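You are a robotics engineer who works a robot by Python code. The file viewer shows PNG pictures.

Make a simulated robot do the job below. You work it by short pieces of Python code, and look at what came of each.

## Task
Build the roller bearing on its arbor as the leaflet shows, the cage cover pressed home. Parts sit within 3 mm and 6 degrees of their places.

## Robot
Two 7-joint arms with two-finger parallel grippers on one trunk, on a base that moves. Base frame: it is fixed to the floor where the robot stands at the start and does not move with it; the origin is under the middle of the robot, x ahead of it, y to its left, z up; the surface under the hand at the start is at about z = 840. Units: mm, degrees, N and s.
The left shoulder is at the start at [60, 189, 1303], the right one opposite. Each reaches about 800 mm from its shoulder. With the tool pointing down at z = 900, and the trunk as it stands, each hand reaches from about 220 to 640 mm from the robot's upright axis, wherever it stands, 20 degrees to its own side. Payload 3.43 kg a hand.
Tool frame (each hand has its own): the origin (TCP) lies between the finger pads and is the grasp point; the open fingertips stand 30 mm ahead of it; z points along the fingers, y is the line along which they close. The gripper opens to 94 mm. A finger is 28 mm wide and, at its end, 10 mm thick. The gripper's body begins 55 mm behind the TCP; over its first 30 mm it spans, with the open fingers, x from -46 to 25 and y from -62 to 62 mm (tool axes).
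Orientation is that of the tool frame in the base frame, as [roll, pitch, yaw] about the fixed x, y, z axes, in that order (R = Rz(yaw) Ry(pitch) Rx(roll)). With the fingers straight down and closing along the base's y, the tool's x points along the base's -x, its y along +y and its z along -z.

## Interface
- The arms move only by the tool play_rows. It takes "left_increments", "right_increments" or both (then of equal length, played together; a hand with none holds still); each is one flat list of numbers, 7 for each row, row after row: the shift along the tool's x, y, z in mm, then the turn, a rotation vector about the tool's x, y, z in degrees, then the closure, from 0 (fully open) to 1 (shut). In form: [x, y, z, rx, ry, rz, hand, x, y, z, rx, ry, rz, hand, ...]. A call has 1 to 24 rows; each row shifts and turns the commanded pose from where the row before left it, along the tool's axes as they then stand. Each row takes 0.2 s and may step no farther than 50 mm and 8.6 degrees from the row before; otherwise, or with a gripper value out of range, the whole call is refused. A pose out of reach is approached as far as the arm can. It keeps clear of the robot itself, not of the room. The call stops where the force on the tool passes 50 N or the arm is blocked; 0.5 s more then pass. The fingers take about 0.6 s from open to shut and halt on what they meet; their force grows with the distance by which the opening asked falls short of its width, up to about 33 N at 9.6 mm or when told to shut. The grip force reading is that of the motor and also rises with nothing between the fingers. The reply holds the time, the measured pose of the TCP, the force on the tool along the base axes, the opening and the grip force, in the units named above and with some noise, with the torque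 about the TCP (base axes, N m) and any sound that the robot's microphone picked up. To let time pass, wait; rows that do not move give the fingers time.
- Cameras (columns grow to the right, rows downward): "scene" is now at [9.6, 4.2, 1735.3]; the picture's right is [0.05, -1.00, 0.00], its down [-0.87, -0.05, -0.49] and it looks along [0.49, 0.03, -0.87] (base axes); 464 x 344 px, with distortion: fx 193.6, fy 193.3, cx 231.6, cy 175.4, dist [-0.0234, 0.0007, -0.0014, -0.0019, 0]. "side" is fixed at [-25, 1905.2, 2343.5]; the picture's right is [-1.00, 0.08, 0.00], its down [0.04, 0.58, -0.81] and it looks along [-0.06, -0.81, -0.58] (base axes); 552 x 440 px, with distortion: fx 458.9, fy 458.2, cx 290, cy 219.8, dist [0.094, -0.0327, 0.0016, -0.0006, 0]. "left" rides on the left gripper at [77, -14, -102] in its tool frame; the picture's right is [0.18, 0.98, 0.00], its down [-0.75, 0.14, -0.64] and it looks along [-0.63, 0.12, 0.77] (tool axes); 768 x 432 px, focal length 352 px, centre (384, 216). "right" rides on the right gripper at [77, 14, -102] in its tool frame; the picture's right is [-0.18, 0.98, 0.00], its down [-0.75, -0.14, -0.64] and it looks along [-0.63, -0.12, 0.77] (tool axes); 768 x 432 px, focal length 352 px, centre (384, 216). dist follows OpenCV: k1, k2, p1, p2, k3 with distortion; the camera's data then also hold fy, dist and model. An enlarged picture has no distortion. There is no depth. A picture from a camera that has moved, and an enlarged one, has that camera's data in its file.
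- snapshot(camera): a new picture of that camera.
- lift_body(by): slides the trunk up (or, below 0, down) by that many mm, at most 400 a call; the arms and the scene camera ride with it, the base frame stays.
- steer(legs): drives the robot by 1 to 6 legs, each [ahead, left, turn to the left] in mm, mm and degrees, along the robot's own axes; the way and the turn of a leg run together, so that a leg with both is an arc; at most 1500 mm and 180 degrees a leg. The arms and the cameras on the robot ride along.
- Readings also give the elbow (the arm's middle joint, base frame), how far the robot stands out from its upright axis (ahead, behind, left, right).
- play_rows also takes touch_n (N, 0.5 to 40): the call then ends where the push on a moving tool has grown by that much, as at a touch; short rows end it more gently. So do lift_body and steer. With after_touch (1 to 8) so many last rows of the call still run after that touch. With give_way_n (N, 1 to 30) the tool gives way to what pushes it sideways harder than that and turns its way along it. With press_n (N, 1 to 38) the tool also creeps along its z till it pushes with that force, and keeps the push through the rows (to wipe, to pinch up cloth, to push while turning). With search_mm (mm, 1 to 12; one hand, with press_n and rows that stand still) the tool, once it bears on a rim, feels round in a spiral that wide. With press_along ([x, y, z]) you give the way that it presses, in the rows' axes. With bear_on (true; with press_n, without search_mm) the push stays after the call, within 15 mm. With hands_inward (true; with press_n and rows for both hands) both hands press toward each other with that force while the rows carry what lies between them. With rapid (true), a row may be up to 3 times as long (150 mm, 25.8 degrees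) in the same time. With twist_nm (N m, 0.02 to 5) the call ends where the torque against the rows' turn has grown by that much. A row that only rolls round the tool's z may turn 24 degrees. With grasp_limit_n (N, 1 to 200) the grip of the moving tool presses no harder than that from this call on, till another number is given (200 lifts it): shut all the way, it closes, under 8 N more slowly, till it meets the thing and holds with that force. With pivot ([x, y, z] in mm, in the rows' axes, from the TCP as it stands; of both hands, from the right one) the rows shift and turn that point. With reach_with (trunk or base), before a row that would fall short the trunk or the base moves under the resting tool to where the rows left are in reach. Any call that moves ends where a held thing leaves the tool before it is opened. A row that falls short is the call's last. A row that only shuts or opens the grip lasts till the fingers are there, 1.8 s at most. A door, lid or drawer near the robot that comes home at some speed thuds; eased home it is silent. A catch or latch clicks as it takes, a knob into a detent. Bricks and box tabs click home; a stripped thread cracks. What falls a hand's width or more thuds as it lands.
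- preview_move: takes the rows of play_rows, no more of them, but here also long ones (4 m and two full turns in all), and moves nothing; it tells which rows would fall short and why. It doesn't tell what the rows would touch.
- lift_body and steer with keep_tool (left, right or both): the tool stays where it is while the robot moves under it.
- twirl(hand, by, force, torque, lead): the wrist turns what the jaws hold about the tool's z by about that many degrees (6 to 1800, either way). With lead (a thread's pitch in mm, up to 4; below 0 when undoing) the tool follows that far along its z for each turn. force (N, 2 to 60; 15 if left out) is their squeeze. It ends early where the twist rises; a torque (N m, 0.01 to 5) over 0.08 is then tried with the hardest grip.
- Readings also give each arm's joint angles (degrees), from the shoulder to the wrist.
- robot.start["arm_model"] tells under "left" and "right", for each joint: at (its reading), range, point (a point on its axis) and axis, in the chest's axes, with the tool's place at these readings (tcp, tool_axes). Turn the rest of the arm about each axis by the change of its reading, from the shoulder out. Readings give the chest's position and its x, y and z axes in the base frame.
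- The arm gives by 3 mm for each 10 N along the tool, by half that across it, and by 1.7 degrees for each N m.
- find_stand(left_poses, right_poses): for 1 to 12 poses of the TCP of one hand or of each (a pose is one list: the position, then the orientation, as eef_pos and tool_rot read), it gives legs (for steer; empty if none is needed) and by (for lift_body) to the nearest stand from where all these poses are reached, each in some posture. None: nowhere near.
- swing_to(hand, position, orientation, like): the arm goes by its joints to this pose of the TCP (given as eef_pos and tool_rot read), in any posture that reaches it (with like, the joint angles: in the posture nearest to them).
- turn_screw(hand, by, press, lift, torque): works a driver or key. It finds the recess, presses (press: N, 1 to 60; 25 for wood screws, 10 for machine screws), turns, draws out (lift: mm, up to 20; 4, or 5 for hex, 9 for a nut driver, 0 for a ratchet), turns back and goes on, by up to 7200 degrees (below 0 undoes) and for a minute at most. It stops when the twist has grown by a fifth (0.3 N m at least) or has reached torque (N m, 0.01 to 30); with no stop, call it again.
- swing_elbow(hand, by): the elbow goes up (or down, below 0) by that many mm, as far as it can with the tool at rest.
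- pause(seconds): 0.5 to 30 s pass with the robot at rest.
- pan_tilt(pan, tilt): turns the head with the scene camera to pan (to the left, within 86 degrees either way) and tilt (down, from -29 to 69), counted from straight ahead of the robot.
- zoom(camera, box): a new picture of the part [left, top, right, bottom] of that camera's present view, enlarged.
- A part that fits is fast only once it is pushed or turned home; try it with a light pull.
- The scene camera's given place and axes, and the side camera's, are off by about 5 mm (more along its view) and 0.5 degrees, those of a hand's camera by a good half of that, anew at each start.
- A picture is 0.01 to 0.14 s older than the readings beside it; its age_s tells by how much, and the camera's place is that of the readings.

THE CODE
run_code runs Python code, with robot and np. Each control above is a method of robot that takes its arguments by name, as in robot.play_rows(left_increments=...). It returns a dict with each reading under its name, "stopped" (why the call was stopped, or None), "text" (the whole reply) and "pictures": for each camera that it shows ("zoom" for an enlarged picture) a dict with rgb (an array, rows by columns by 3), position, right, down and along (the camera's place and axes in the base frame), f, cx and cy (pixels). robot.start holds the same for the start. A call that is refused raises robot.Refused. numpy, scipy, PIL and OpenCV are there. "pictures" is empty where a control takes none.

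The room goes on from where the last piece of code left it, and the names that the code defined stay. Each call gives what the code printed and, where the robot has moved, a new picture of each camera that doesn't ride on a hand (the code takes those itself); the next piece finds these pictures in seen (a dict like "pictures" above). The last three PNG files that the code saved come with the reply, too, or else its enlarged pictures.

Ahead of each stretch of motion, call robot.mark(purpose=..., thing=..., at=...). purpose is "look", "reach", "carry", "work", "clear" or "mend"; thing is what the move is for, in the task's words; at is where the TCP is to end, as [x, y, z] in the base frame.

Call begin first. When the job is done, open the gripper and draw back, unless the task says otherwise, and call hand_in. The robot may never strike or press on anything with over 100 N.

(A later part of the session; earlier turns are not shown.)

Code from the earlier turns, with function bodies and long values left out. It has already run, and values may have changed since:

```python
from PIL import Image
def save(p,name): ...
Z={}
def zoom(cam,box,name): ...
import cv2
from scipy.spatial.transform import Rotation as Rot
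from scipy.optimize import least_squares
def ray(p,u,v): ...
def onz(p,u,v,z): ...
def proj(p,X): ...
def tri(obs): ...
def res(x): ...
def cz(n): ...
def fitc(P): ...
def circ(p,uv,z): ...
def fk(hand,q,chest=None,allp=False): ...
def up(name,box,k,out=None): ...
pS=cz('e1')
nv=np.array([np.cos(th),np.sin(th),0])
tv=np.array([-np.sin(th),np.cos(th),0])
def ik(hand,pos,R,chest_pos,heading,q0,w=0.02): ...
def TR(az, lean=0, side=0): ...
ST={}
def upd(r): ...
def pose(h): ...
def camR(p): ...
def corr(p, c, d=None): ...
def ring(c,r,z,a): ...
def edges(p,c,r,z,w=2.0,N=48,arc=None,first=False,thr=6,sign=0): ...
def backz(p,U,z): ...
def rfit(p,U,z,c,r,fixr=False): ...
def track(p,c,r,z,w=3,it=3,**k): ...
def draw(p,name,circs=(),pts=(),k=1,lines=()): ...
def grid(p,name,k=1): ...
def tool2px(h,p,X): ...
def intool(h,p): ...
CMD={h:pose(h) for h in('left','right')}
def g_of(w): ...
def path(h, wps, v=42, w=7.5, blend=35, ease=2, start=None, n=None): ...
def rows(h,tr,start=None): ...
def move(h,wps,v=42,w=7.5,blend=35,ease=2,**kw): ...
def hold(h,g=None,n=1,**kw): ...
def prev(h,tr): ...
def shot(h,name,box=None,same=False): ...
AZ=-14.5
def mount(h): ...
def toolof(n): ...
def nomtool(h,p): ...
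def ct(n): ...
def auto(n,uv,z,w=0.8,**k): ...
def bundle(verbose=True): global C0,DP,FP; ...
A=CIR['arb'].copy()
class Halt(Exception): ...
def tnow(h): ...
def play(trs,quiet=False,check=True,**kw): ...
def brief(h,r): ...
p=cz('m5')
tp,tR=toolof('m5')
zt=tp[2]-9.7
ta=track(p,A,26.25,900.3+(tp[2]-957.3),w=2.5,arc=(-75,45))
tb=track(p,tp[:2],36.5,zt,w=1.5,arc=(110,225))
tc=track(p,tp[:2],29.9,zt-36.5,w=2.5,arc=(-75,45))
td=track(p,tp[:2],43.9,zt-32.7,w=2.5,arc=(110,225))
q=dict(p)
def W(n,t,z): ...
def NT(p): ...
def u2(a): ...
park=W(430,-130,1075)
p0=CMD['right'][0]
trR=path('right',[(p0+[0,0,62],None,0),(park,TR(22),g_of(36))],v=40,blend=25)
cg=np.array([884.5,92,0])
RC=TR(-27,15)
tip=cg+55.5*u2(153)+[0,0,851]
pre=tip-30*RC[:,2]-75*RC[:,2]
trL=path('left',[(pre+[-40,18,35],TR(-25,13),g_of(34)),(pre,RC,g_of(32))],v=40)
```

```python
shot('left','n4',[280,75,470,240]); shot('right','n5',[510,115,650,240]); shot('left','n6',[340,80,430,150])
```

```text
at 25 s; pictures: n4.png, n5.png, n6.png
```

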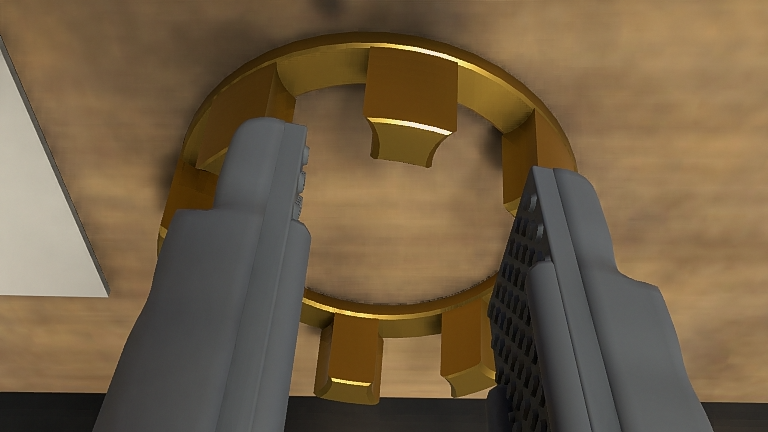

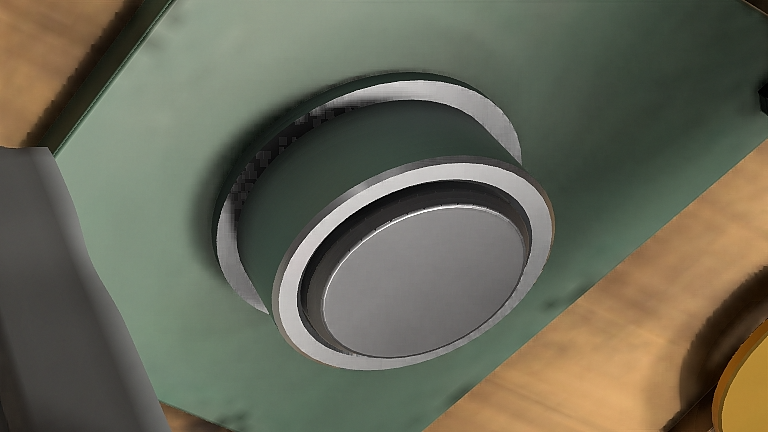

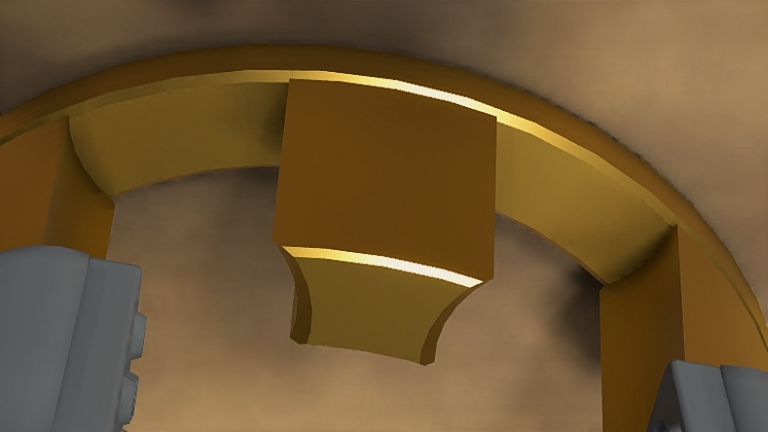

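```python
p=cz('n6')
for zb in (845,847,849):
    a=onz(p,290,79,zb); b=onz(p,497,117,zb); 
    # heights of the top corners straight above
    hs=[]
    for q,(u,v) in((a,(273,240)),(b,(493,278))):
        s=least_squares(lambda z:proj(p,[q[0],q[1],z[0]])[0]-[u,v],[870]); hs.append(s.x[0])
    zt=np.mean(hs)+1; c=onz(p,292,338,zt-1); d=onz(p,435,359,zt-1)
    print(zb,a,b,np.linalg.norm(a-b),hs,c,d,np.linalg.norm(c-d),'dir',np.degrees(np.arctan2(*( (a+b-c-d)[[1,0]]))),np.degrees(np.arctan2(*((b-a)[[1,0]]))))
    t=track(cz('n4'),[883,92],55.3,zb,w=3,arc=(115,195)); t2=auto('n4',[(305,291),(340,305),(395,312),(450,305),(490,284)],zb,arc=(-70,15))
    print('   outer',t[0],t[1],'inner far',t2[0],t2[1],'inner near',circ(cz('n6'),[(115,195),(200,172),(278,165),(497,212),(560,247),(605,285)],zb))
    U=np.vstack([t2[2],[proj(cz('n4'),onz(cz('n6'),u,v,zb))[0] for u,v in [(115,195),(200,172),(278,165),(497,212),(560,247),(605,285)]]]); print('   inner both',fitc(backz(cz('n4'),U,zb)))
pS=cz('n1')
for z in (869,872,875):
    P=[onz(pS,u,v,z) for u,v in [(172,98),(271,92),(340,138),(345,208),(283,264),(179,274),(113,231),(111,157)]]; c=fitc(P); print(z,c,[round(np.degrees(np.arctan2(q[1]-c[0][1],q[0]-c[0][0])),1) for q in P])
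p=cz('n5')
ta=track(p,A,26.25,900.3,w=2); tb=track(p,A,36.5,892,w=1.5,sign=-1); tc=track(p,A,43.9,859.5,w=2.5,arc=(170,300))
for t in(ta,tb,tc): print(t[0],t[1],len(t[2]))
draw(p,'n5.png',pts=list(ta[2])+list(tb[2])+list(tc[2]))
```

```text
845 [834.03 106.04 845.  ] [843.54 124.75 845.  ] 20.993817079306535 [np.float64(869.3937349621185), np.float64(869.3179091585687)] [845.72 104.04 869.36] [851.74 116.75 869.36] 14.067251610137598 dir 153.2849283887088 63.0419652349547
Traceback (most recent call last):
  File "code38", line 12, in <module>
    print('   outer',t[0],t[1],'inner far',t2[0],t2[1],'inner near',circ(cz('n6'),[(115,195),(200,172),(278,165),(497,212),(560,247),(605,285)],zb))
                                           ~~^^^
TypeError: 'NoneType' object is not subscriptable
at 25 s; pictures: none, as the robot has not moved
```

```python
p=cz('n6'); p4=cz('n4')
for zb in (845,847,849):
    a=onz(p,290,79,zb); b=onz(p,497,117,zb); hs=[]
    for q,(u,v) in((a,(273,240)),(b,(493,278))):
        s=least_squares(lambda z:proj(p,[q[0],q[1],z[0]])[0]-[u,v],[870]); hs.append(s.x[0])
    print(zb,'outer face middle',(a+b)/2,np.linalg.norm(a-b),hs)
    P=[onz(p,u,v,zb) for u,v in [(115,195),(200,172),(278,165),(497,212),(560,247),(605,285)]]+[onz(p4,u,v,zb) for u,v in [(305,296),(340,309),(395,315),(450,308),(490,288)]]
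    print('   inner',fitc(P),'outer',circ(p,[(70,116),(170,92),(290,79),(497,117),(600,168),(677,225)],zb))
pS=cz('n1')
for z in (869,872,875):
    P=[onz(pS,u,v,z) for u,v in [(172,98),(271,92),(340,138),(345,208),(283,264),(179,274),(113,231),(111,157)]]; c=fitc(P); print(z,c,[round(np.degrees(np.arctan2(q[1]-c[0][1],q[0]-c[0][0])),1) for q in P])
p=cz('n5')
ta=track(p,A,26.25,900.3,w=2); tb=track(p,A,36.5,892,w=1.5,sign=-1); tc=track(p,A,43.9,859.5,w=2.5,arc=(170,300))
for t in(ta,tb,tc): print(t[0],t[1],len(t[2]))
draw(p,'n5.png',pts=list(ta[2])+list(tb[2])+list(tc[2]))
print(toolof('n4'),CMD['left'])
```

```text
845 outer face middle [838.79 115.4  845.  ] 20.993817079306535 [np.float64(869.3937349621185), np.float64(869.3179091585687)]
   inner (array([886.87,  91.26]), np.float64(89.10124075604672), np.float64(0.33515266763981905)) outer (array([887.7 ,  90.68]), np.float64(111.39787855180212), np.float64(0.14173248234949357))
847 outer face middle [837.43 115.87 847.  ] 20.767501190393702 [np.float64(871.1307675436805), np.float64(871.0557591796533)]
   inner (array([885.  ,  91.99]), np.float64(88.14071859710171), np.float64(0.3315396813204712)) outer (array([885.82,  91.42]), np.float64(110.1969959390476), np.float64(0.14020458903636207))
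849 outer face middle [836.08 116.35 849.  ] 20.541185301480883 [np.float64(872.8678001285409), np.float64(872.7936091459118)]
   inner (array([883.13,  92.73]), np.float64(87.18019643817169), np.float64(0.32792669500114424)) outer (array([883.94,  92.17]), np.float64(108.99611332626094), np.float64(0.13867669572331143))
869 (array([889.06,  93.2 ]), np.float64(102.39691392144243), np.float64(0.592521690232685)) [np.float64(18.8), np.float64(-28.4), np.float64(-74.3), np.float64(-117.9), np.float64(-160.7), np.float64(151.5), np.float64(110.1), np.float64(64.0)]
872 (array([886.31,  93.11]), np.float64(102.01693865619877), np.float64(0.5903229561325095)) [np.float64(18.8), np.float64(-28.4), np.float64(-74.3), np.float64(-117.9), np.float64(-160.7), np.float64(151.5), np.float64(110.1), np.float64(64.0)]
875 (array([883.56,  93.02]), np.float64(101.63696339095016), np.float64(0.5881242220321821)) [np.float64(18.8), np.float64(-28.4), np.float64(-74.3), np.float64(-117.9), np.float64(-160.7), np.float64(151.5), np.float64(110.1), np.float64(64.0)]
[468.42 -13.22] 26.639428334936973 42
[470.05 -11.49] 36.481944080392054 47
[470.05 -11.48] 44.00907909608977 41
(array([807.98, 127.31, 953.86]), array([[-0.86,  0.46,  0.23],
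       [ 0.44,  0.89, -0.12],
       [-0.26,  0.  , -0.97]])) (array([810.84, 129.53, 952.42]), array([[-0.86,  0.45,  0.23],
       [ 0.44,  0.89, -0.12],
       [-0.26,  0.  , -0.97]]))
at 25 s; pictures: n5.png
```

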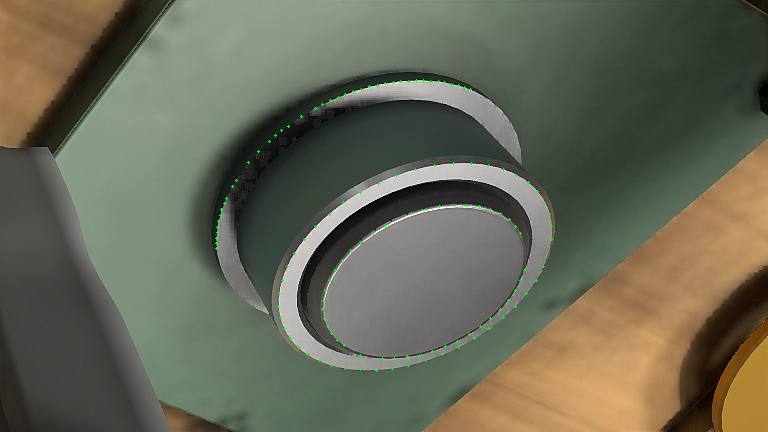

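```python
q=ct('n4')
def onplane(p,u,v,ax,val):
    o,d=ray(p,u,v); return o+d*(val-o[ax])/d[ax]
for uv in [(307,126),(250,120),(215,208),(176,210),(150,295),(97,432),(535,167),(580,172),(620,274),(656,285),(680,350)]:
    print(uv,onplane(q,*uv,0,14.0),onplane(q,*uv,0,12.0))
```

```text
(307, 126) [ 14.   -17.48  29.78] [ 12.   -17.58  33.94]
(250, 120) [ 14.   -25.83  28.5 ] [ 12.   -26.2   32.62]
(215, 208) [ 14.   -26.91   2.5 ] [ 12.   -27.31   5.78]
(176, 210) [ 14.   -31.39   0.57] [ 12.   -31.94   3.79]
(150, 295) [ 14.   -30.81 -17.43] [ 12.   -31.34 -14.78]
(97, 432) [ 14.   -31.07 -38.96] [ 12.   -31.61 -37.01]
(535, 167) [14.   17.86 29.35] [12.  18.9 33.5]
(580, 172) [14.   25.24 30.32] [12.   26.52 34.5 ]
(620, 274) [14.   26.48  2.33] [12.   27.79  5.61]
(656, 285) [14.   31.23  1.04] [12.   32.7   4.27]
(680, 350) [ 14.    31.23 -12.73] [12.   32.7  -9.94]
at 25 s; pictures: none, as the robot has not moved
```

```python
tipd=np.array([837.0,116.1,851.5]); goal=tipd-30*RC[:,2]
d=goal-toolof('n4')[0]; p0=CMD['left'][0]; print(d)
robot.mark(purpose="reach",thing="cage",at=list(goal))
r=move('left',[(p0+d-32*RC[:,2],None,g_of(30))],v=25,ease=1)
shot('left','o1',[280,60,490,260]); p=cz('o1')
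draw(p,'o1.png',circs=[([886.3,91.3],55.4,846)],pts=proj(p,[[833.4,106.3,846],[842.8,125,846],[833.4,106.3,870.2],[842.8,125,870.2]]))
print(toolof('o1')[0],goal-32*RC[:,2])
```

```text
[ 22.1   -7.69 -73.38]
left t 26.1 pos [824.  126.  909.1] err [-1.55  0.39 -0.85] [ 0.14  0.27 -0.  ] F [-0.2, 0.3, -0.3] M [-0.02, 0.0, 0.0] w 30.5 gf 0.1 q [5.2, 70.3, 14.7, 44.9, 7.6, 36.3, -23.4]
[825.   124.56 910.54] [822.7  123.39 911.39]
at 26 s; pictures: scene, side, o1.png
```

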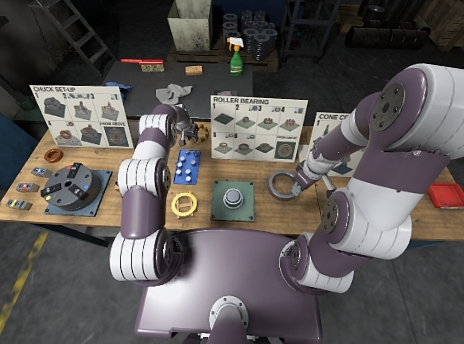

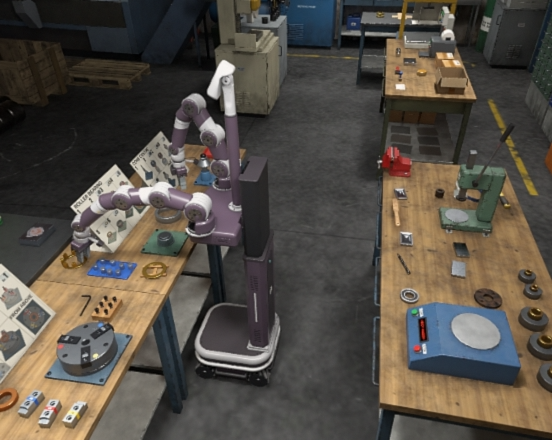

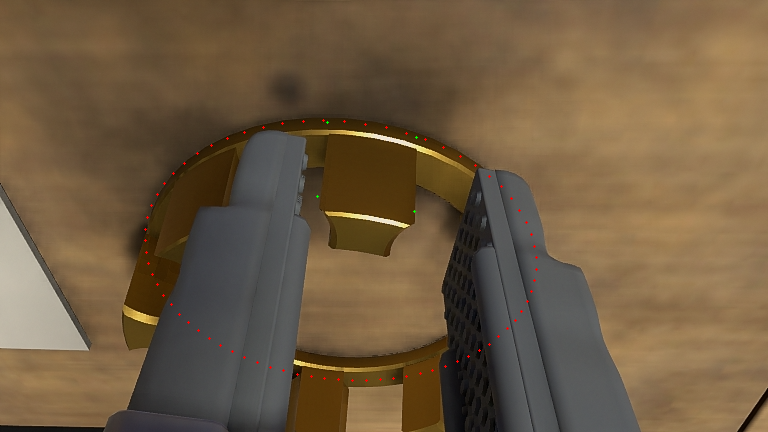

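```python
shot('left','o2',[340,105,430,195]); p=cz('o2')
for zb in (843,845,847,849):
    pp=cz('o1'); a=onz(pp,327,135,zb); b=onz(pp,417,149,zb); print(zb,(a+b)/2,np.linalg.norm(a-b), onz(pp,320,210,zb+24.2),onz(pp,414,225,zb+24.2))
```

```text
843 [843.92 113.82 843.  ] 21.921083550257457 [840.18 104.15 867.2 ] [849.77 123.15 867.2 ]
845 [842.35 114.42 845.  ] 21.61772404775992 [838.35 105.03 869.2 ] [847.78 123.71 869.2 ]
847 [840.77 115.01 847.  ] 21.31436454526235 [836.53 105.9  871.2 ] [845.8  124.27 871.2 ]
849 [839.2 115.6 849. ] 21.011005042764776 [834.7  106.78 873.2 ] [843.82 124.83 873.2 ]
at 26 s; pictures: o2.png
```

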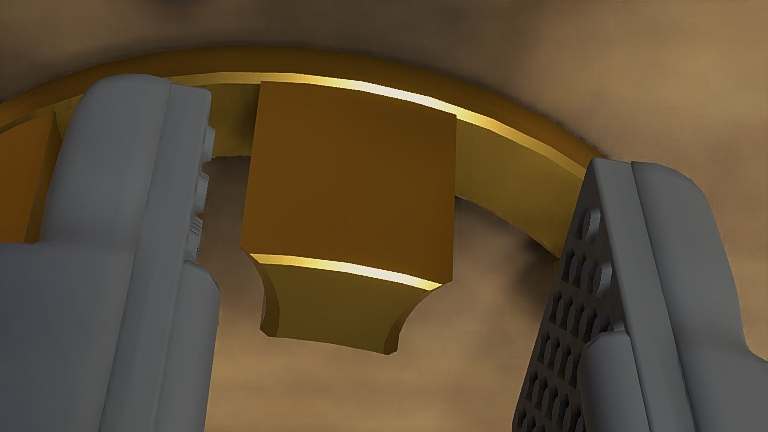

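```python
pp=cz('o2')
for zb in (845,847,849):
    a=onz(pp,261,81,zb); b=onz(pp,457,121,zb); print(zb,(a+b)/2,np.linalg.norm(a-b), onz(pp,241,248,zb+24.2),onz(pp,453,281,zb+24.2))
a=onz(pp,261,81,847); b=onz(pp,457,121,847); m=(a+b)/2
tipd=m+1.2*u2(153); tipd[2]=852.3; goal=tipd-30*RC[:,2]; d=goal-toolof('o2')[0]; print(d,RC.T@d)
r=move('left',[(CMD['left'][0]+d,None)],v=12,ease=0,touch_n=6)
if not r['stopped']: r=hold('left',1.0)
shot('left','o3',[250,60,520,270])
```

```text
845 [842.6  114.54 845.  ] 21.434672392522227 [838.   105.07 869.2 ] [847.44 124.03 869.2 ]
847 [841.03 115.13 847.  ] 21.13388163680578 [836.18 105.94 871.2 ] [845.46 124.59 871.2 ]
849 [839.46 115.73 849.  ] 20.83309088108945 [834.37 106.81 873.2 ] [843.49 125.14 873.2 ]
[  8.04  -5.35 -29.27] [-1.69 -1.12 30.75]
left t 27.8 pos [832.9 120.5 879.1] err [-0.69  0.24 -1.58] [0.18 0.36 0.  ] F [0.4, 0.0, -0.2] M [0.01, 0.0, 0.03] w 30.5 gf 0.0 q [4.8, 79.3, 10.9, 37.6, 7.0, 38.3, -22.4]
left t 28.4 pos [833.3 120.9 881.6] err [-0.29  0.64  0.92] [-0.09 -0.18 -0.1 ] F [1.7, -0.1, 0.8] M [0.08, 0.14, -0.01] w 20.3 gf 33.6 q [4.8, 78.5, 11.5, 38.3, 7.2, 37.3, -22.6]
    ['left_mean force: [0.13, 0.06, -0.12]', 'right_mean force: [0.03, -0.66, 0.02]']
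at 28 s; pictures: scene, side, o3.png
```

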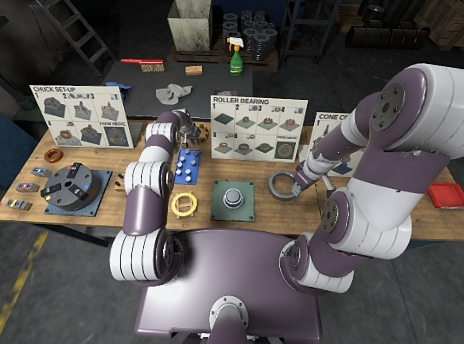

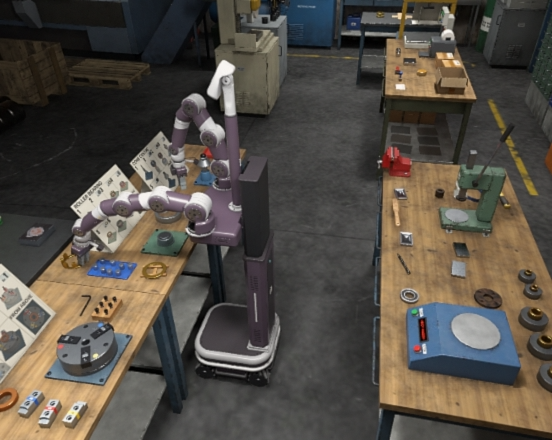

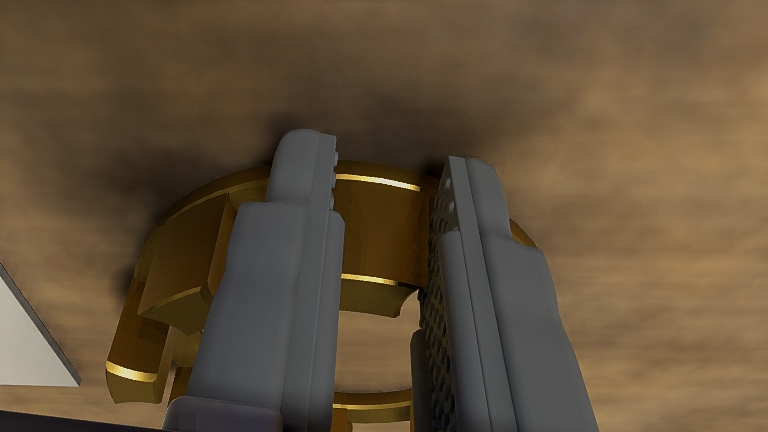

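```python
A=np.array([469.3,-11.6])
robot.mark(purpose="carry",thing="cage",at=list(np.r_[A,895]+63*u2(140)))
p0=CMD['left'][0]
r=move('left',[(p0+[0,0,40],None),(p0+[-30,10,80],None)],v=22,blend=20)
shot('left','o4',[250,60,520,270]); shot('side','o5',[55,225,115,273])
```

```text
left t 30.1 pos [803.7 130.8 960.8] err [0.11 0.54 0.12] [ 0.05  0.53 -0.05] F [0.0, 0.7, -5.3] M [0.02, 0.2, -0.03] w 19.4 gf 33.0 q [5.4, 56.5, 19.5, 56.0, 8.1, 34.4, -24.0]
at 30 s; pictures: scene, side, o4.png, o5.png
```

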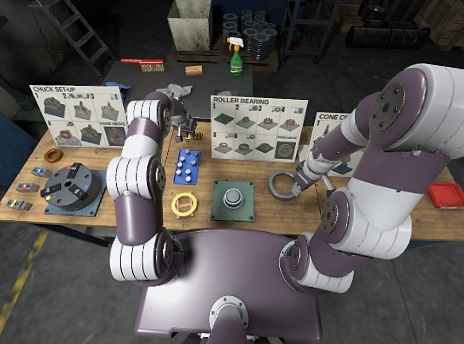

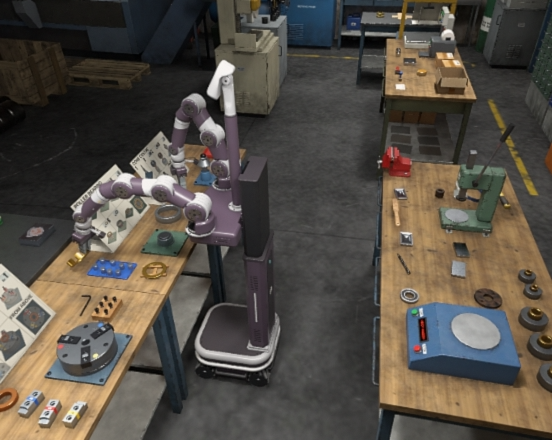

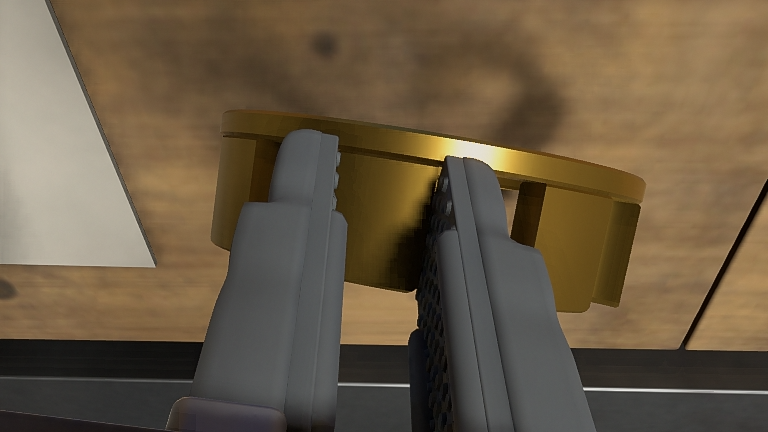

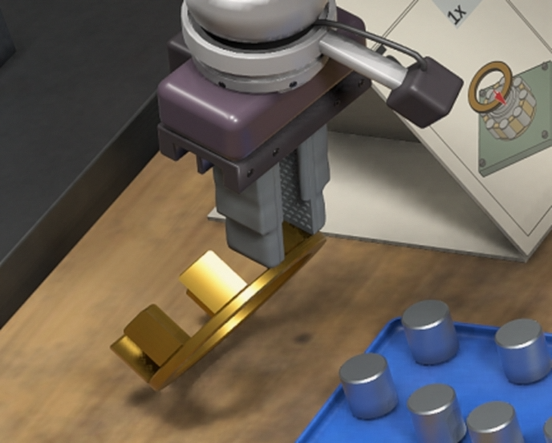

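```python
shot('left','o6',[300,90,490,210]); shot('side','o7',[62,243,98,272]); shot('scene','o8',[182,122,214,146])
b=robot.zoom(camera='left',box=[250,60,520,270])['pictures']['zoom']; print(np.abs(b['rgb'].astype(float)-Z['o4']['rgb']).mean())
```

```text
12.573330600565845
at 30 s; pictures: o6.png, o7.png, o8.png
```

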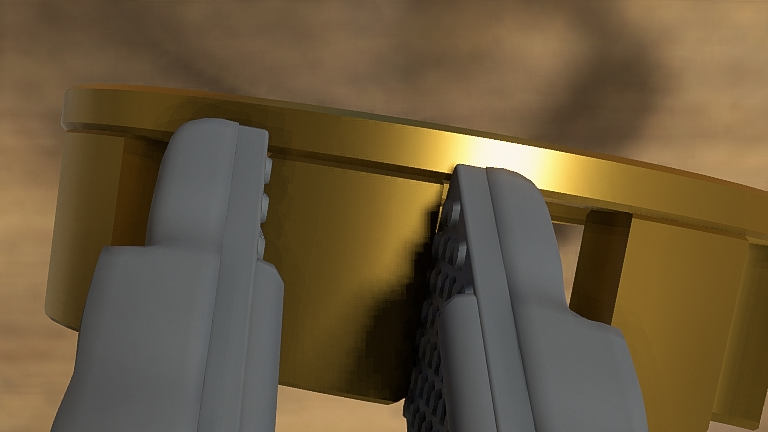

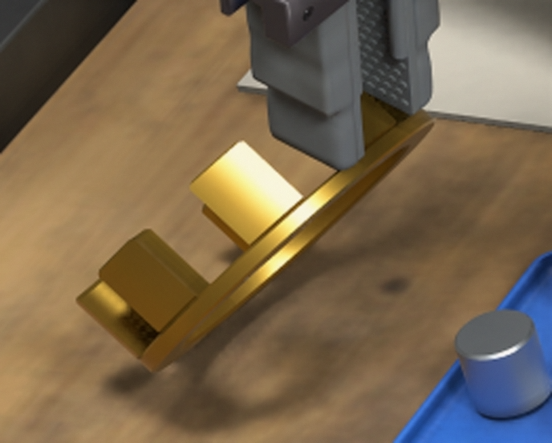

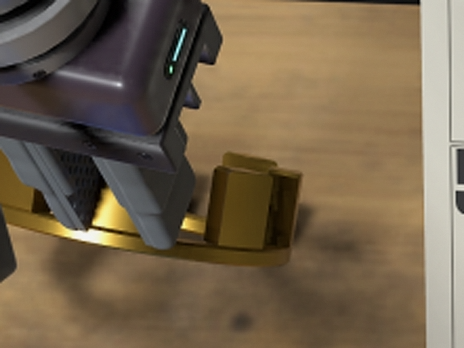

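```python
def cyl(r,a,z): a=np.radians(a); return np.array([r*np.cos(a),r*np.sin(a),z])
def cage_lines():
    Ls=[]; aa=np.linspace(0,360,73)
    for r,z in((56,0.5),(56,3.7),(44.6,4.5),(44.6,0)): Ls.append(np.array([cyl(r,a,z) for a in aa]))
    for k in range(8):
        a=180+45*k; top=[cyl(55.3,a-11,28.7),cyl(55.3,a,28.7),cyl(55.3,a+11,28.7),cyl(50,a+8.3,28.7),cyl(44.6,a+9.1,28.7),cyl(44.6,a-9.1,28.7),cyl(50,a-8.3,28.7),cyl(55.3,a-11,28.7)]
        Ls.append(np.array(top))
        for s in(-11,11): Ls.append(np.array([cyl(55.3,a+s,4.5),cyl(55.3,a+s,28.7)]))
    return Ls
CL=cage_lines()
def wire(p,name,Ls,k=1,gam=1):
    im=(255*(np.asarray(p['rgb'])/255.)**gam).astype(np.uint8); im=cv2.resize(im,None,fx=k,fy=k,interpolation=cv2.INTER_CUBIC).copy()
    for L in Ls:
        u=(proj(p,L)+.5)*k-.5; cv2.polylines(im,[np.round(u*16).astype(np.int32)],False,(0,255,255),1,cv2.LINE_AA,4)
    Image.fromarray(im).save(name)
tp,tR=toolof('o6')
# cage pose: hinge point = middle of gripped prong's outer face at 18 mm height
def cage_pose(x,az=-27):
    R=(Rot.from_euler('z',az+x[5],degrees=True)*Rot.from_euler('y',x[3],degrees=True)*Rot.from_euler('x',x[4],degrees=True)).as_matrix()
    return np.array(x[:3])-R@np.array([-54.3,0,18]),R
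obs=[('o6',cyl(55.3,180-11,28.7),None),('o6',cyl(55.3,180-11,4.5),(443,183)),
 ('o6',cyl(55.3,135+11,4.5),(632,213)),('o6',cyl(55.3,225-11,4.5),(125,139)),('o6',cyl(55.3,135-11,4.5),(748,243)),('o6',cyl(55.3,90+11,28.7),(757,429)),('o6',cyl(55.3,180-11,28.7),(403,400)),
 ('o7',cyl(55.3,90+11,28.7),(243,141)),('o7',cyl(55.3,90-11,28.7),(191,190)),('o7',cyl(55.3,45+11,28.7),(150,229)),('o7',cyl(55.3,45-11,28.7),(99,276)),('o7',cyl(55.3,45+11,4.5),(208,287)),('o7',cyl(55.3,90+11,4.5),(302,197))]
obs=[o for o in obs if o[2]]
def f(x):
    c,R=cage_pose(x); out=[]
    for n,X,uv in obs: out+=list((proj(cz(n),c+R@X)[0]-uv-(x[6:8] if n=='o7' else 0))/3)
    return np.r_[out,x[6:8]/15]
s=least_squares(f,[*(tp+tR@[0,0,22]),42,0,0,0,0],loss='soft_l1'); print(s.x,s.fun); c,R=cage_pose(s.x)
print('hinge in tool',tR.T@(s.x[:3]-tp),'lowest',min((c+L@R.T)[:,2].min() for L in CL),'centre',c,tp)
Ls=[c+L@R.T for L in CL]; wire(cz('o6'),'w1.png',Ls); wire(cz('o7'),'w2.png',Ls)
```

```text
[808.18 126.6  937.58  42.59  18.93  26.84 -78.22  69.9 ] [ -1.17   0.06  -2.06   1.05   0.4   -0.09   0.97  -0.31   2.77   0.37  -0.17  -1.01  -9.01   7.28  -4.68   3.55   1.84  -1.47  19.14 -15.58   1.97  -2.41
  -9.06   7.24  -5.21   4.66]
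hinge in tool [-1.1  -1.05 23.85] lowest 848.4585012006476 centre [836.65 132.36 888.3 ] [802.49 130.78 960.41]
at 30 s; pictures: w1.png, w2.png
```

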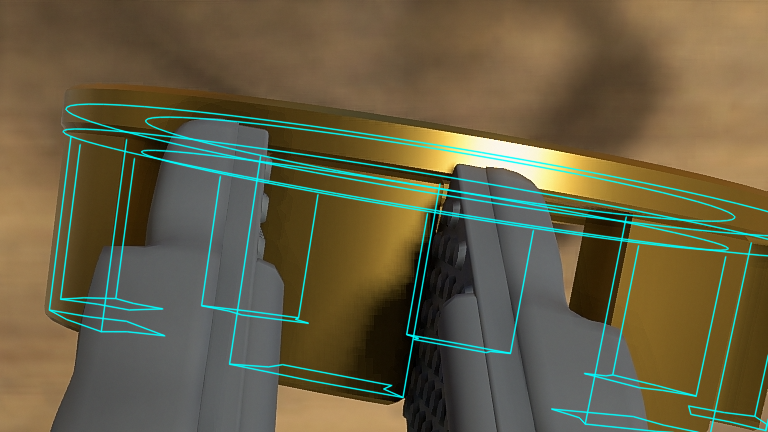

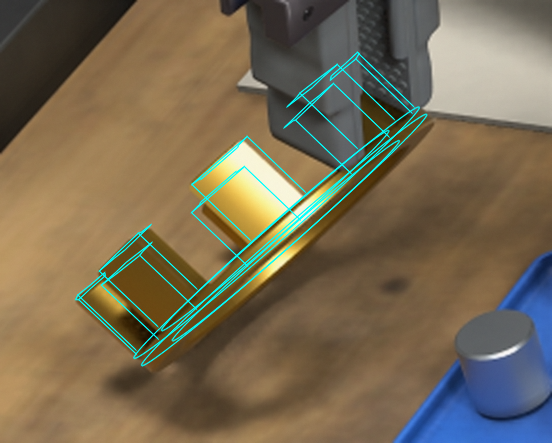

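```python
print('tray far corners',NT(onz(cz('g2'),622,385,850)),NT(onz(cz('g2'),460,411,850)),NT(onz(cz('L1'),403,235,850)),NT(onz(cz('L1'),328,226,850)))
def cage_pose2(x,az=-27):
    R=(Rot.from_euler('z',az,degrees=True)*Rot.from_euler('y',x[3],degrees=True)*Rot.from_euler('x',x[4],degrees=True)*Rot.from_euler('z',x[5],degrees=True)).as_matrix()
    return np.array(x[:3])-R@np.array([-54.3,0,18]),R
def f(x):
    c,R=cage_pose2(x); out=[]
    for n,X,uv in obs: out+=list((proj(cz(n),c+R@X)[0]-uv-(x[6:8] if n=='o7' else 0))/3)
    return np.r_[out,x[6:8]/15,x[4]/2]
obs=[o for o in obs if o[2] not in[(757,429)]]
s=least_squares(f,[*(tp+tR@[0,0,22]),42,0,19,0,0],loss='soft_l1'); print(s.x,s.fun); c,R=cage_pose2(s.x)
allp=np.vstack([c+L@R.T for L in CL]); low=allp[allp[:,2].argmin()]; print('hinge',s.x[:3],tR.T@(s.x[:3]-tp),'lowest',low,NT(low),NT(s.x[:3]))
Ls=[c+L@R.T for L in CL]; wire(cz('o6'),'w1.png',Ls); wire(cz('o7'),'w2.png',Ls)
```

```text
tray far corners [723.6 394.2] [726.73 313.48] [724.19 392.96] [726.56 286.28]
[807.14 126.36 938.45  47.45  -0.22  31.29 -80.49  72.91] [ -4.43  -0.7    0.03   0.42  10.68   0.71  14.46  -0.16  -3.62  -0.17  -4.38   2.41  -2.16   1.01   1.24  -0.56  15.18 -10.99   1.86  -1.68  -4.     2.13
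  -5.37   4.86  -0.11]
hinge [807.14 126.36 938.45] [-0.52 -1.74 22.81] lowest [870.63 127.01 851.12] [811.69 339.53] [750.36 323.12]
at 30 s; pictures: w1.png, w2.png
```

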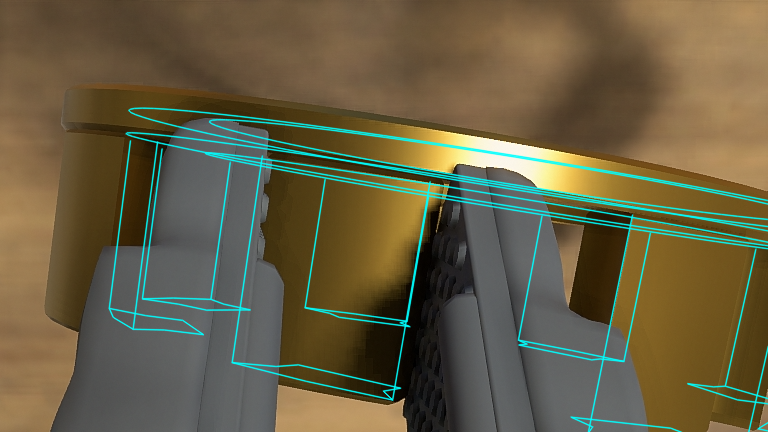

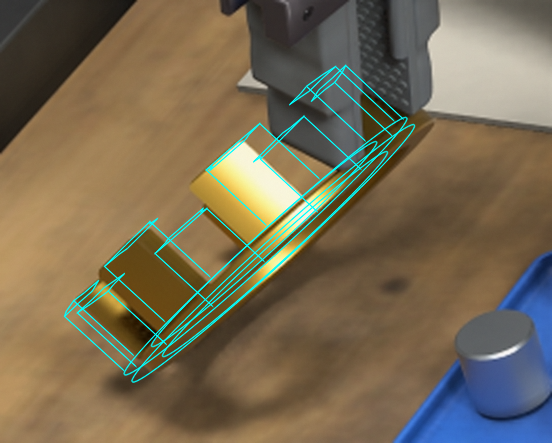

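```python
p0=CMD['left'][0]; fw=u2(-27)
p1=p0+48*nv+[0,0,3]
h0=np.array([-56.6,92.6]); L=np.linalg.norm(h0); a0=np.arctan2(h0[1],-h0[0]); a1=np.arctan2(18,107)
ztab=(880.7-18)+92.6  # TCP height at which the far edge touches
wps=[]
for a in np.linspace(a0,a1,9):
    q=p1+fw*(56.6-L*np.cos(a)); q[2]=880.7-18+L*np.sin(a); wps.append((q,None))
wps.append((wps[-1][0]+[0,0,-1.5],None))
print(np.array([w[0] for w in wps]))
robot.mark(purpose="mend",thing="cage",at=list(wps[-1][0]))
r=move('left',[(p1,None),(p1+[0,0,-5],None)],v=20,blend=4)
r=move('left',wps,v=8,ease=0,blend=3,touch_n=14)
shot('left','p1',[250,60,560,300]); shot('side','p2',[55,235,115,283])
```

```text
[[850.09 118.32 955.3 ]
 [841.57 122.66 948.73]
 [833.72 126.66 941.18]
 [826.64 130.26 932.73]
 [820.4  133.44 923.48]
 [815.08 136.15 913.53]
 [810.73 138.37 903.01]
 [807.41 140.06 892.02]
 [805.16 141.21 880.7 ]
 [805.16 141.21 879.2 ]]
left t 31.6 pos [847.9 119.3 957.2] err [-2.19  0.98 -1.48] [-0.09  0.04  0.07] F [-0.3, 0.8, -4.4] M [0.03, 0.2, 0.02] w 19.4 gf 33.3 q [5.0, 71.9, 8.9, 39.3, 6.4, 45.6, -21.5]
left t 36.2 pos [805.2 140.8 888.5] err [ 0.04 -0.41  9.3 ] [-0.06 -0.53  0.05] F [1.0, -0.3, -2.0] M [0.07, -0.12, 0.02] w 19.4 gf 32.5 q [6.6, 66.6, 20.3, 49.9, 10.4, 28.8, -27.7]
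    ["stopped in row 13 (left hand): the force on the tool changed by as much as was asked; the commanded pose now lies on the row's line, as far along as the tool got"]
at 36 s; pictures: scene, side, p1.png, p2.png
```

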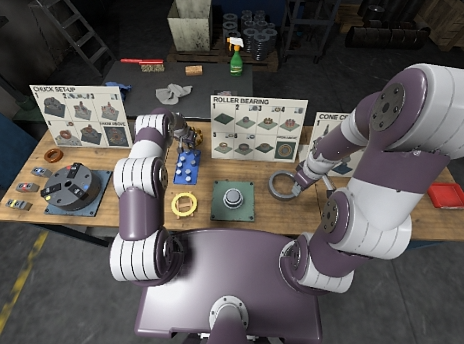

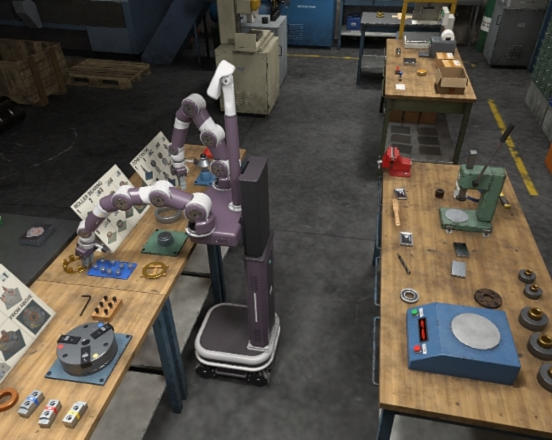

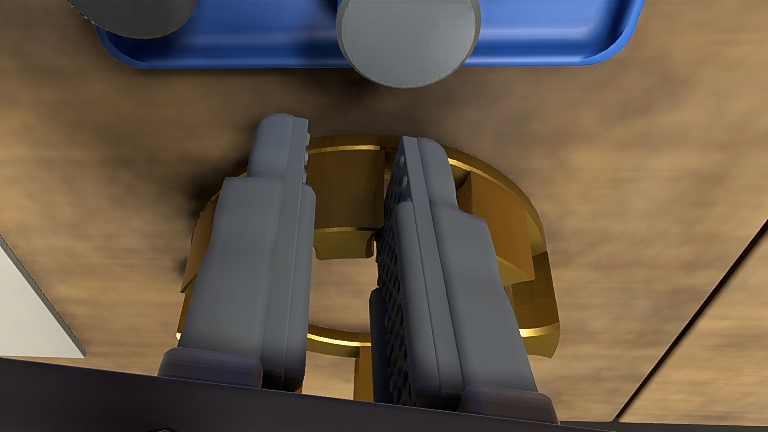

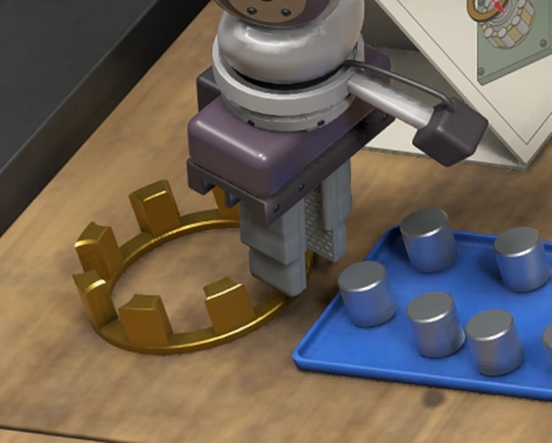

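```python
CMD['left']=(np.array([805.3,141.0,888.3]),RC)
ch=np.array(ST['chest position'])
R2=TR(-8,16); pc=np.array([865,130,0])+50*u2(82); tip=pc+2.5*u2(-8)+[0,0,854]; goal=tip-30*R2[:,2]
print(ik('left',goal,R2,ch,-14.5,np.array(ST['left_joint angles'])))
robot.mark(purpose="mend",thing="cage",at=list(goal))
hold('left',g_of(31))
p0=CMD['left'][0]
r=move('left',[(p0-36*RC[:,2],None),(goal-42*R2[:,2],R2,g_of(30))],v=25,blend=15)
shot('left','p3',[230,60,520,270])
```

```text
(array([ 9.47, 90.55,  1.13, 27.95,  1.19, 44.47, -3.7 ]), np.float64(0.03045540151842425))
left t 36.7 pos [805.2 141.6 886.6] err [-0.1  0.6 -1.7] [-0.09  0.04  0.07] F [-0.8, -0.3, -0.4] M [-0.01, -0.03, 0.0] w 31.3 gf 0.0 q [6.6, 67.4, 19.7, 49.1, 10.0, 29.9, -27.3]
    ['left_mean force: [0.35, -0.14, -0.23]', 'right_mean force: [-0.01, 0.11, 0.04]']
left t 38.3 pos [855.1 182.3 921.7] err [ 0.32  0.37 -1.51] [ 0.22  0.17 -0.15] F [-0.1, 0.3, -0.3] M [0.0, 0.02, 0.03] w 30.7 gf 0.1 q [9.6, 74.5, 10.6, 39.5, 1.1, 39.5, -3.9]
at 38 s; pictures: scene, side, p3.png
```

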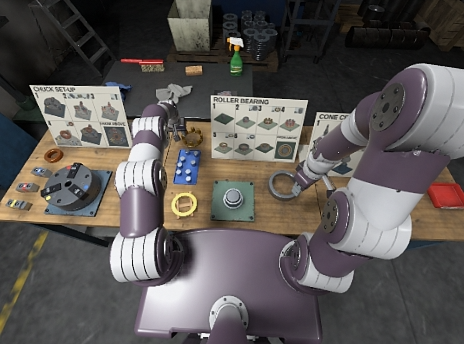

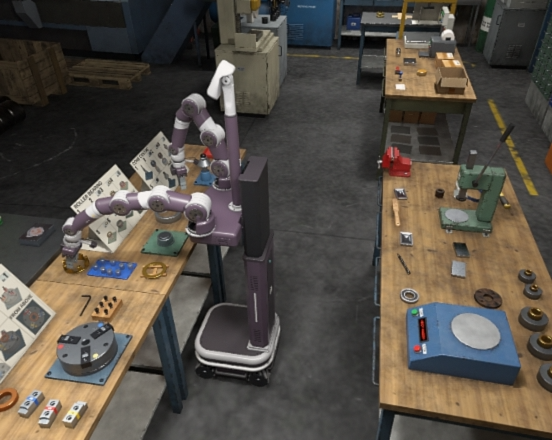

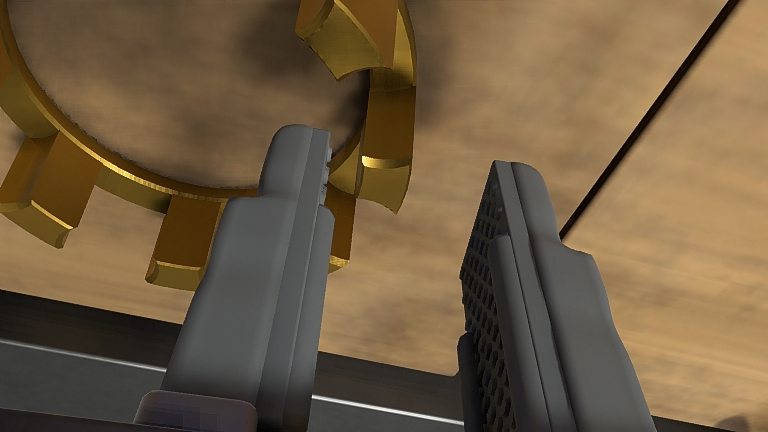

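```python
shot('left','p4',[160,0,400,215]); q=dict(Z['p4']); 
im=(255*(q['rgb'][:,130:640]/255.)**.7).astype(np.uint8); Image.fromarray(cv2.resize(im,None,fx=2,fy=2,interpolation=cv2.INTER_CUBIC)).save('p4.png')
```

```text
at 38 s; pictures: p4.png
```

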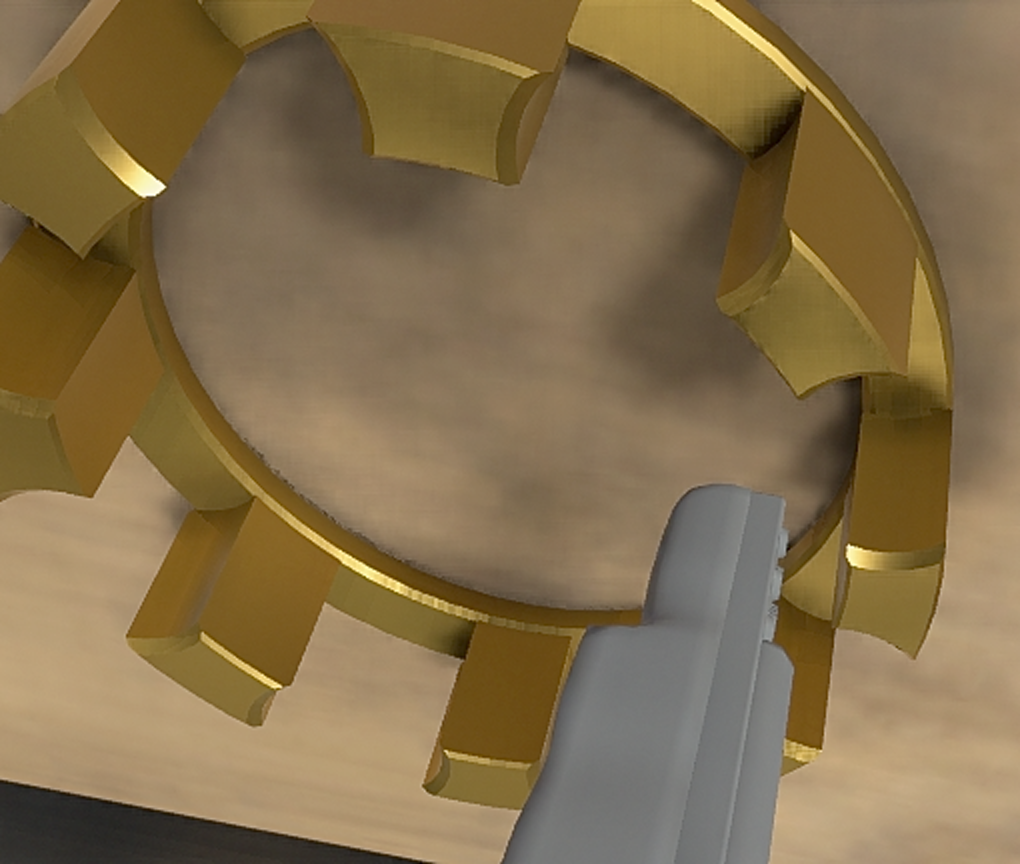

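```python
def U2(u,v): return (130+(u+.5)/2-.5,(v+.5)/2-.5)
# (prong index k: angle=a0+45k, side -1/+1, 'o'/'i', 'b'/'t', px)
ob=[(0,+1,'o','b',(951,409)),(0,+1,'i','b',(860,414)),(0,+1,'i','t',(846,544)),(0,+1,'o','t',(945,546)),(0,-1,'o','t',(917,659)),(0,-1,'i','t',(838,628)),
(1,+1,'o','b',(807,90)),(1,-1,'o','b',(917,257)),(1,+1,'o','t',(784,216)),(1,+1,'i','t',(716,301)),(1,+1,'i','b',(752,157)),(1,-1,'i','t',(800,398)),(1,-1,'o','t',(908,373)),
(2,-1,'i','t',(518,183)),(2,+1,'i','t',(372,157)),(2,+1,'o','t',(307,18)),(2,-1,'i','b',(568,42)),
(3,-1,'o','b',(245,57)),(3,-1,'o','t',(165,186)),(3,-1,'i','t',(82,258)),
(4,-1,'i','b',(136,270)),(4,+1,'i','b',(167,368)),(4,+1,'i','t',(94,497)),
(5,-1,'i','b',(254,497)),(5,+1,'i','b',(336,562)),(5,-1,'i','t',(197,625)),(5,+1,'i','t',(289,686)),(5,-1,'o','t',(127,637)),(5,-1,'o','b',(193,510)),
(6,-1,'i','b',(478,621)),(6,+1,'i','b',(572,633)),(6,-1,'i','t',(440,749)),(6,-1,'o','t',(423,786))]
ob=[(k,(-s if k in(0,) and False else s),a,b,uv) for k,s,a,b,uv in ob]
pp=cz('p4')
def pt(x,k,s,a,b):
    cx,cy,a0,ro,ri,ho,hi,zt=x[:8]
    r,h=(ro,ho) if a=='o' else (ri,hi)
    return np.array([cx,cy,0])+cyl(r,a0+45*k+s*h,ZB if b=='b' else ZB+zt)
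for ZB in (845,847,849):
  for flip in (0,):
    ob2=[(k,s*(-1 if k==3 or k>=4 else 1) if False else s,a,b,uv) for k,s,a,b,uv in ob]
    # pick the nearer sign automatically
    x=np.array([865,130,82,55.3,44.6,11,9,24.2])
    for it in range(3):
        ob2=[(k,min((1,-1),key=lambda s_:np.linalg.norm(proj(pp,pt(x,k,s_,a,b))[0]-U2(*uv))),a,b,uv) if it else (k,s,a,b,uv) for k,s,a,b,uv in ob]
        sol=least_squares(lambda x:np.concatenate([proj(pp,pt(x,k,s,a,b))[0]-U2(*uv) for k,s,a,b,uv in ob2]),x,loss='soft_l1'); x=sol.x
    print(ZB,x,np.median(np.abs(sol.fun)),np.abs(sol.fun).max())
print(toolof('p4')[0])
```

```text
845 [871.65 126.4   80.82  56.32  45.22  10.75   8.87  24.77] 1.006164893197166 58.324123159551334
847 [870.09 127.12  80.82  55.57  44.63  10.75   8.87  24.44] 1.0061648057900072 58.32412322630472
849 [868.53 127.84  80.82  54.83  44.03  10.75   8.87  24.12] 1.0061649154348515 58.3241227917847
[855.2  181.77 921.8 ]
at 38 s; pictures: none, as the robot has not moved
```

```python
R2=TR(-9.2,16); cc=np.array([870.1,127.1,0]); tip=cc+49.8*u2(80.8)+2.5*u2(-9.2)+[0,0,853.8]; goal=tip-30*R2[:,2]
d=goal-toolof('p4')[0]; p0=CMD['left'][0]; print(d)
r=move('left',[(p0+d-32*R2[:,2],R2,g_of(27)),(p0+d,None)],v=10,ease=0,blend=3,touch_n=6)
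if r['stopped']: raise Halt()
r=hold('left',1.0)
shot('left','p5',[160,60,460,290])
robot.mark(purpose="carry",thing="cage",at=list(np.r_[A,895]+54*u2(60)))
r=move('left',[(CMD['left'][0]+[-10,3,45],None)],v=18)
shot('left','p6',[160,60,460,290]); shot('side','p7',[55,235,115,283])
```

```text
[ 17.17  -4.59 -39.17]
left t 40.5 pos [871.6 177.9 883.1] err [-0.35  0.56 -0.94] [ 0.33  0.25 -0.02] F [0.2, 0.0, -0.5] M [0.0, 0.01, 0.01] w 27.4 gf 0.0 q [9.4, 96.6, -3.7, 21.6, 1.3, 49.7, -4.9]
left t 41.7 pos [872.5 177.2 883.1] err [ 0.55 -0.14 -0.94] [0.17 0.48 0.13] F [-0.1, -0.3, 1.2] M [-0.14, 0.09, 0.03] w 10.7 gf 33.6 q [9.5, 96.6, -3.6, 21.6, 1.5, 49.7, -5.0]
    ['left_mean force: [-0.11, -0.22, 0.27]', 'right_mean force: [-0.12, -0.06, -0.17]']
left t 43.3 pos [860.1 181.  927.9] err [-1.85  0.66 -1.14] [ 0.4   0.04 -0.09] F [-0.8, -0.4, -5.6] M [0.22, 0.0, 0.01] w 10.7 gf 33.0 q [9.6, 75.5, 9.5, 37.3, 1.2, 41.6, -5.2]
at 43 s; pictures: scene, side, p5.png, p6.png, p7.png
```

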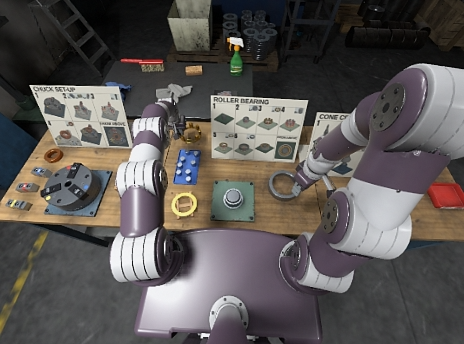

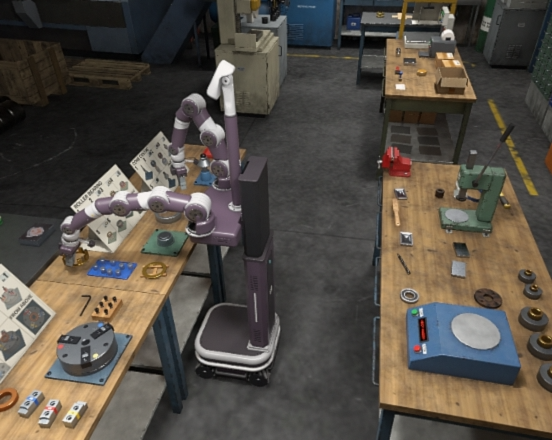

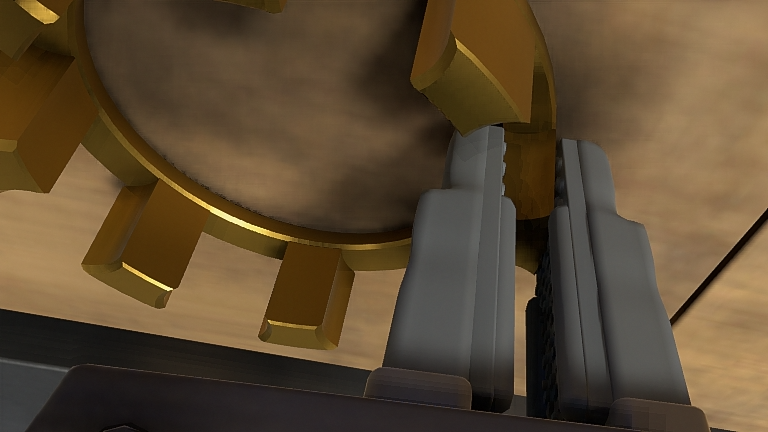

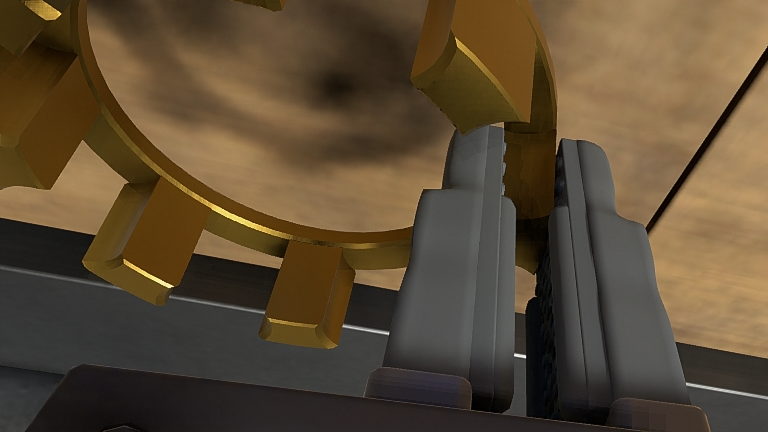

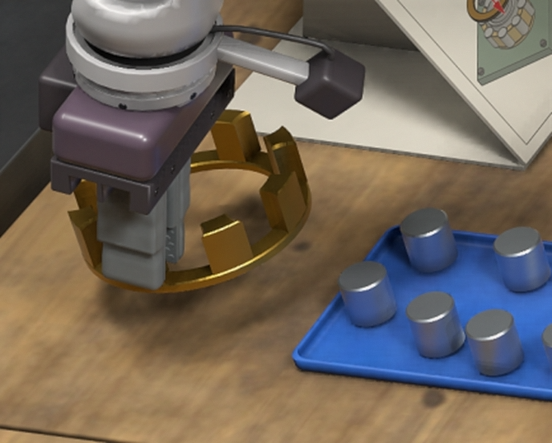

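```python
def cage_tcp(c,az): return np.array(c,float)+49.8*u2(az+90)-(30*np.sin(np.radians(16))-2.5)*u2(az)+[0,0,40.8]
azc=-38; R3=TR(azc,16); hov=cage_tcp(np.r_[A,909]+5*u2(azc+90),azc); print(hov)
wps=[(cage_tcp(W(740,335,918),-9.2),R2),(cage_tcp(W(600,280,922),-18),TR(-18,16)),(hov+[4,5,12],R3),(hov,R3)]
tr=path('left',wps,v=40,blend=60); print(len(tr))
robot.mark(purpose="carry",thing="cage",at=list(hov-[0,0,49]))
r=play({'left':tr})
shot('left','q1',[160,0,460,230]); shot('right','q2',[490,100,680,260])
```

```text
[498.49  35.13 949.8 ]
13
left t 46.6 pos [496.9  35.2 949.3] err [-1.59  0.07 -0.5 ] [ 0.15 -0.12  0.16] F [-0.1, 0.1, -5.1] M [0.18, -0.12, -0.02] w 10.7 gf 32.2 q [-24.0, -0.8, 72.8, 92.2, 37.3, -0.4, -36.8]
at 47 s; pictures: scene, side, q1.png, q2.png
```

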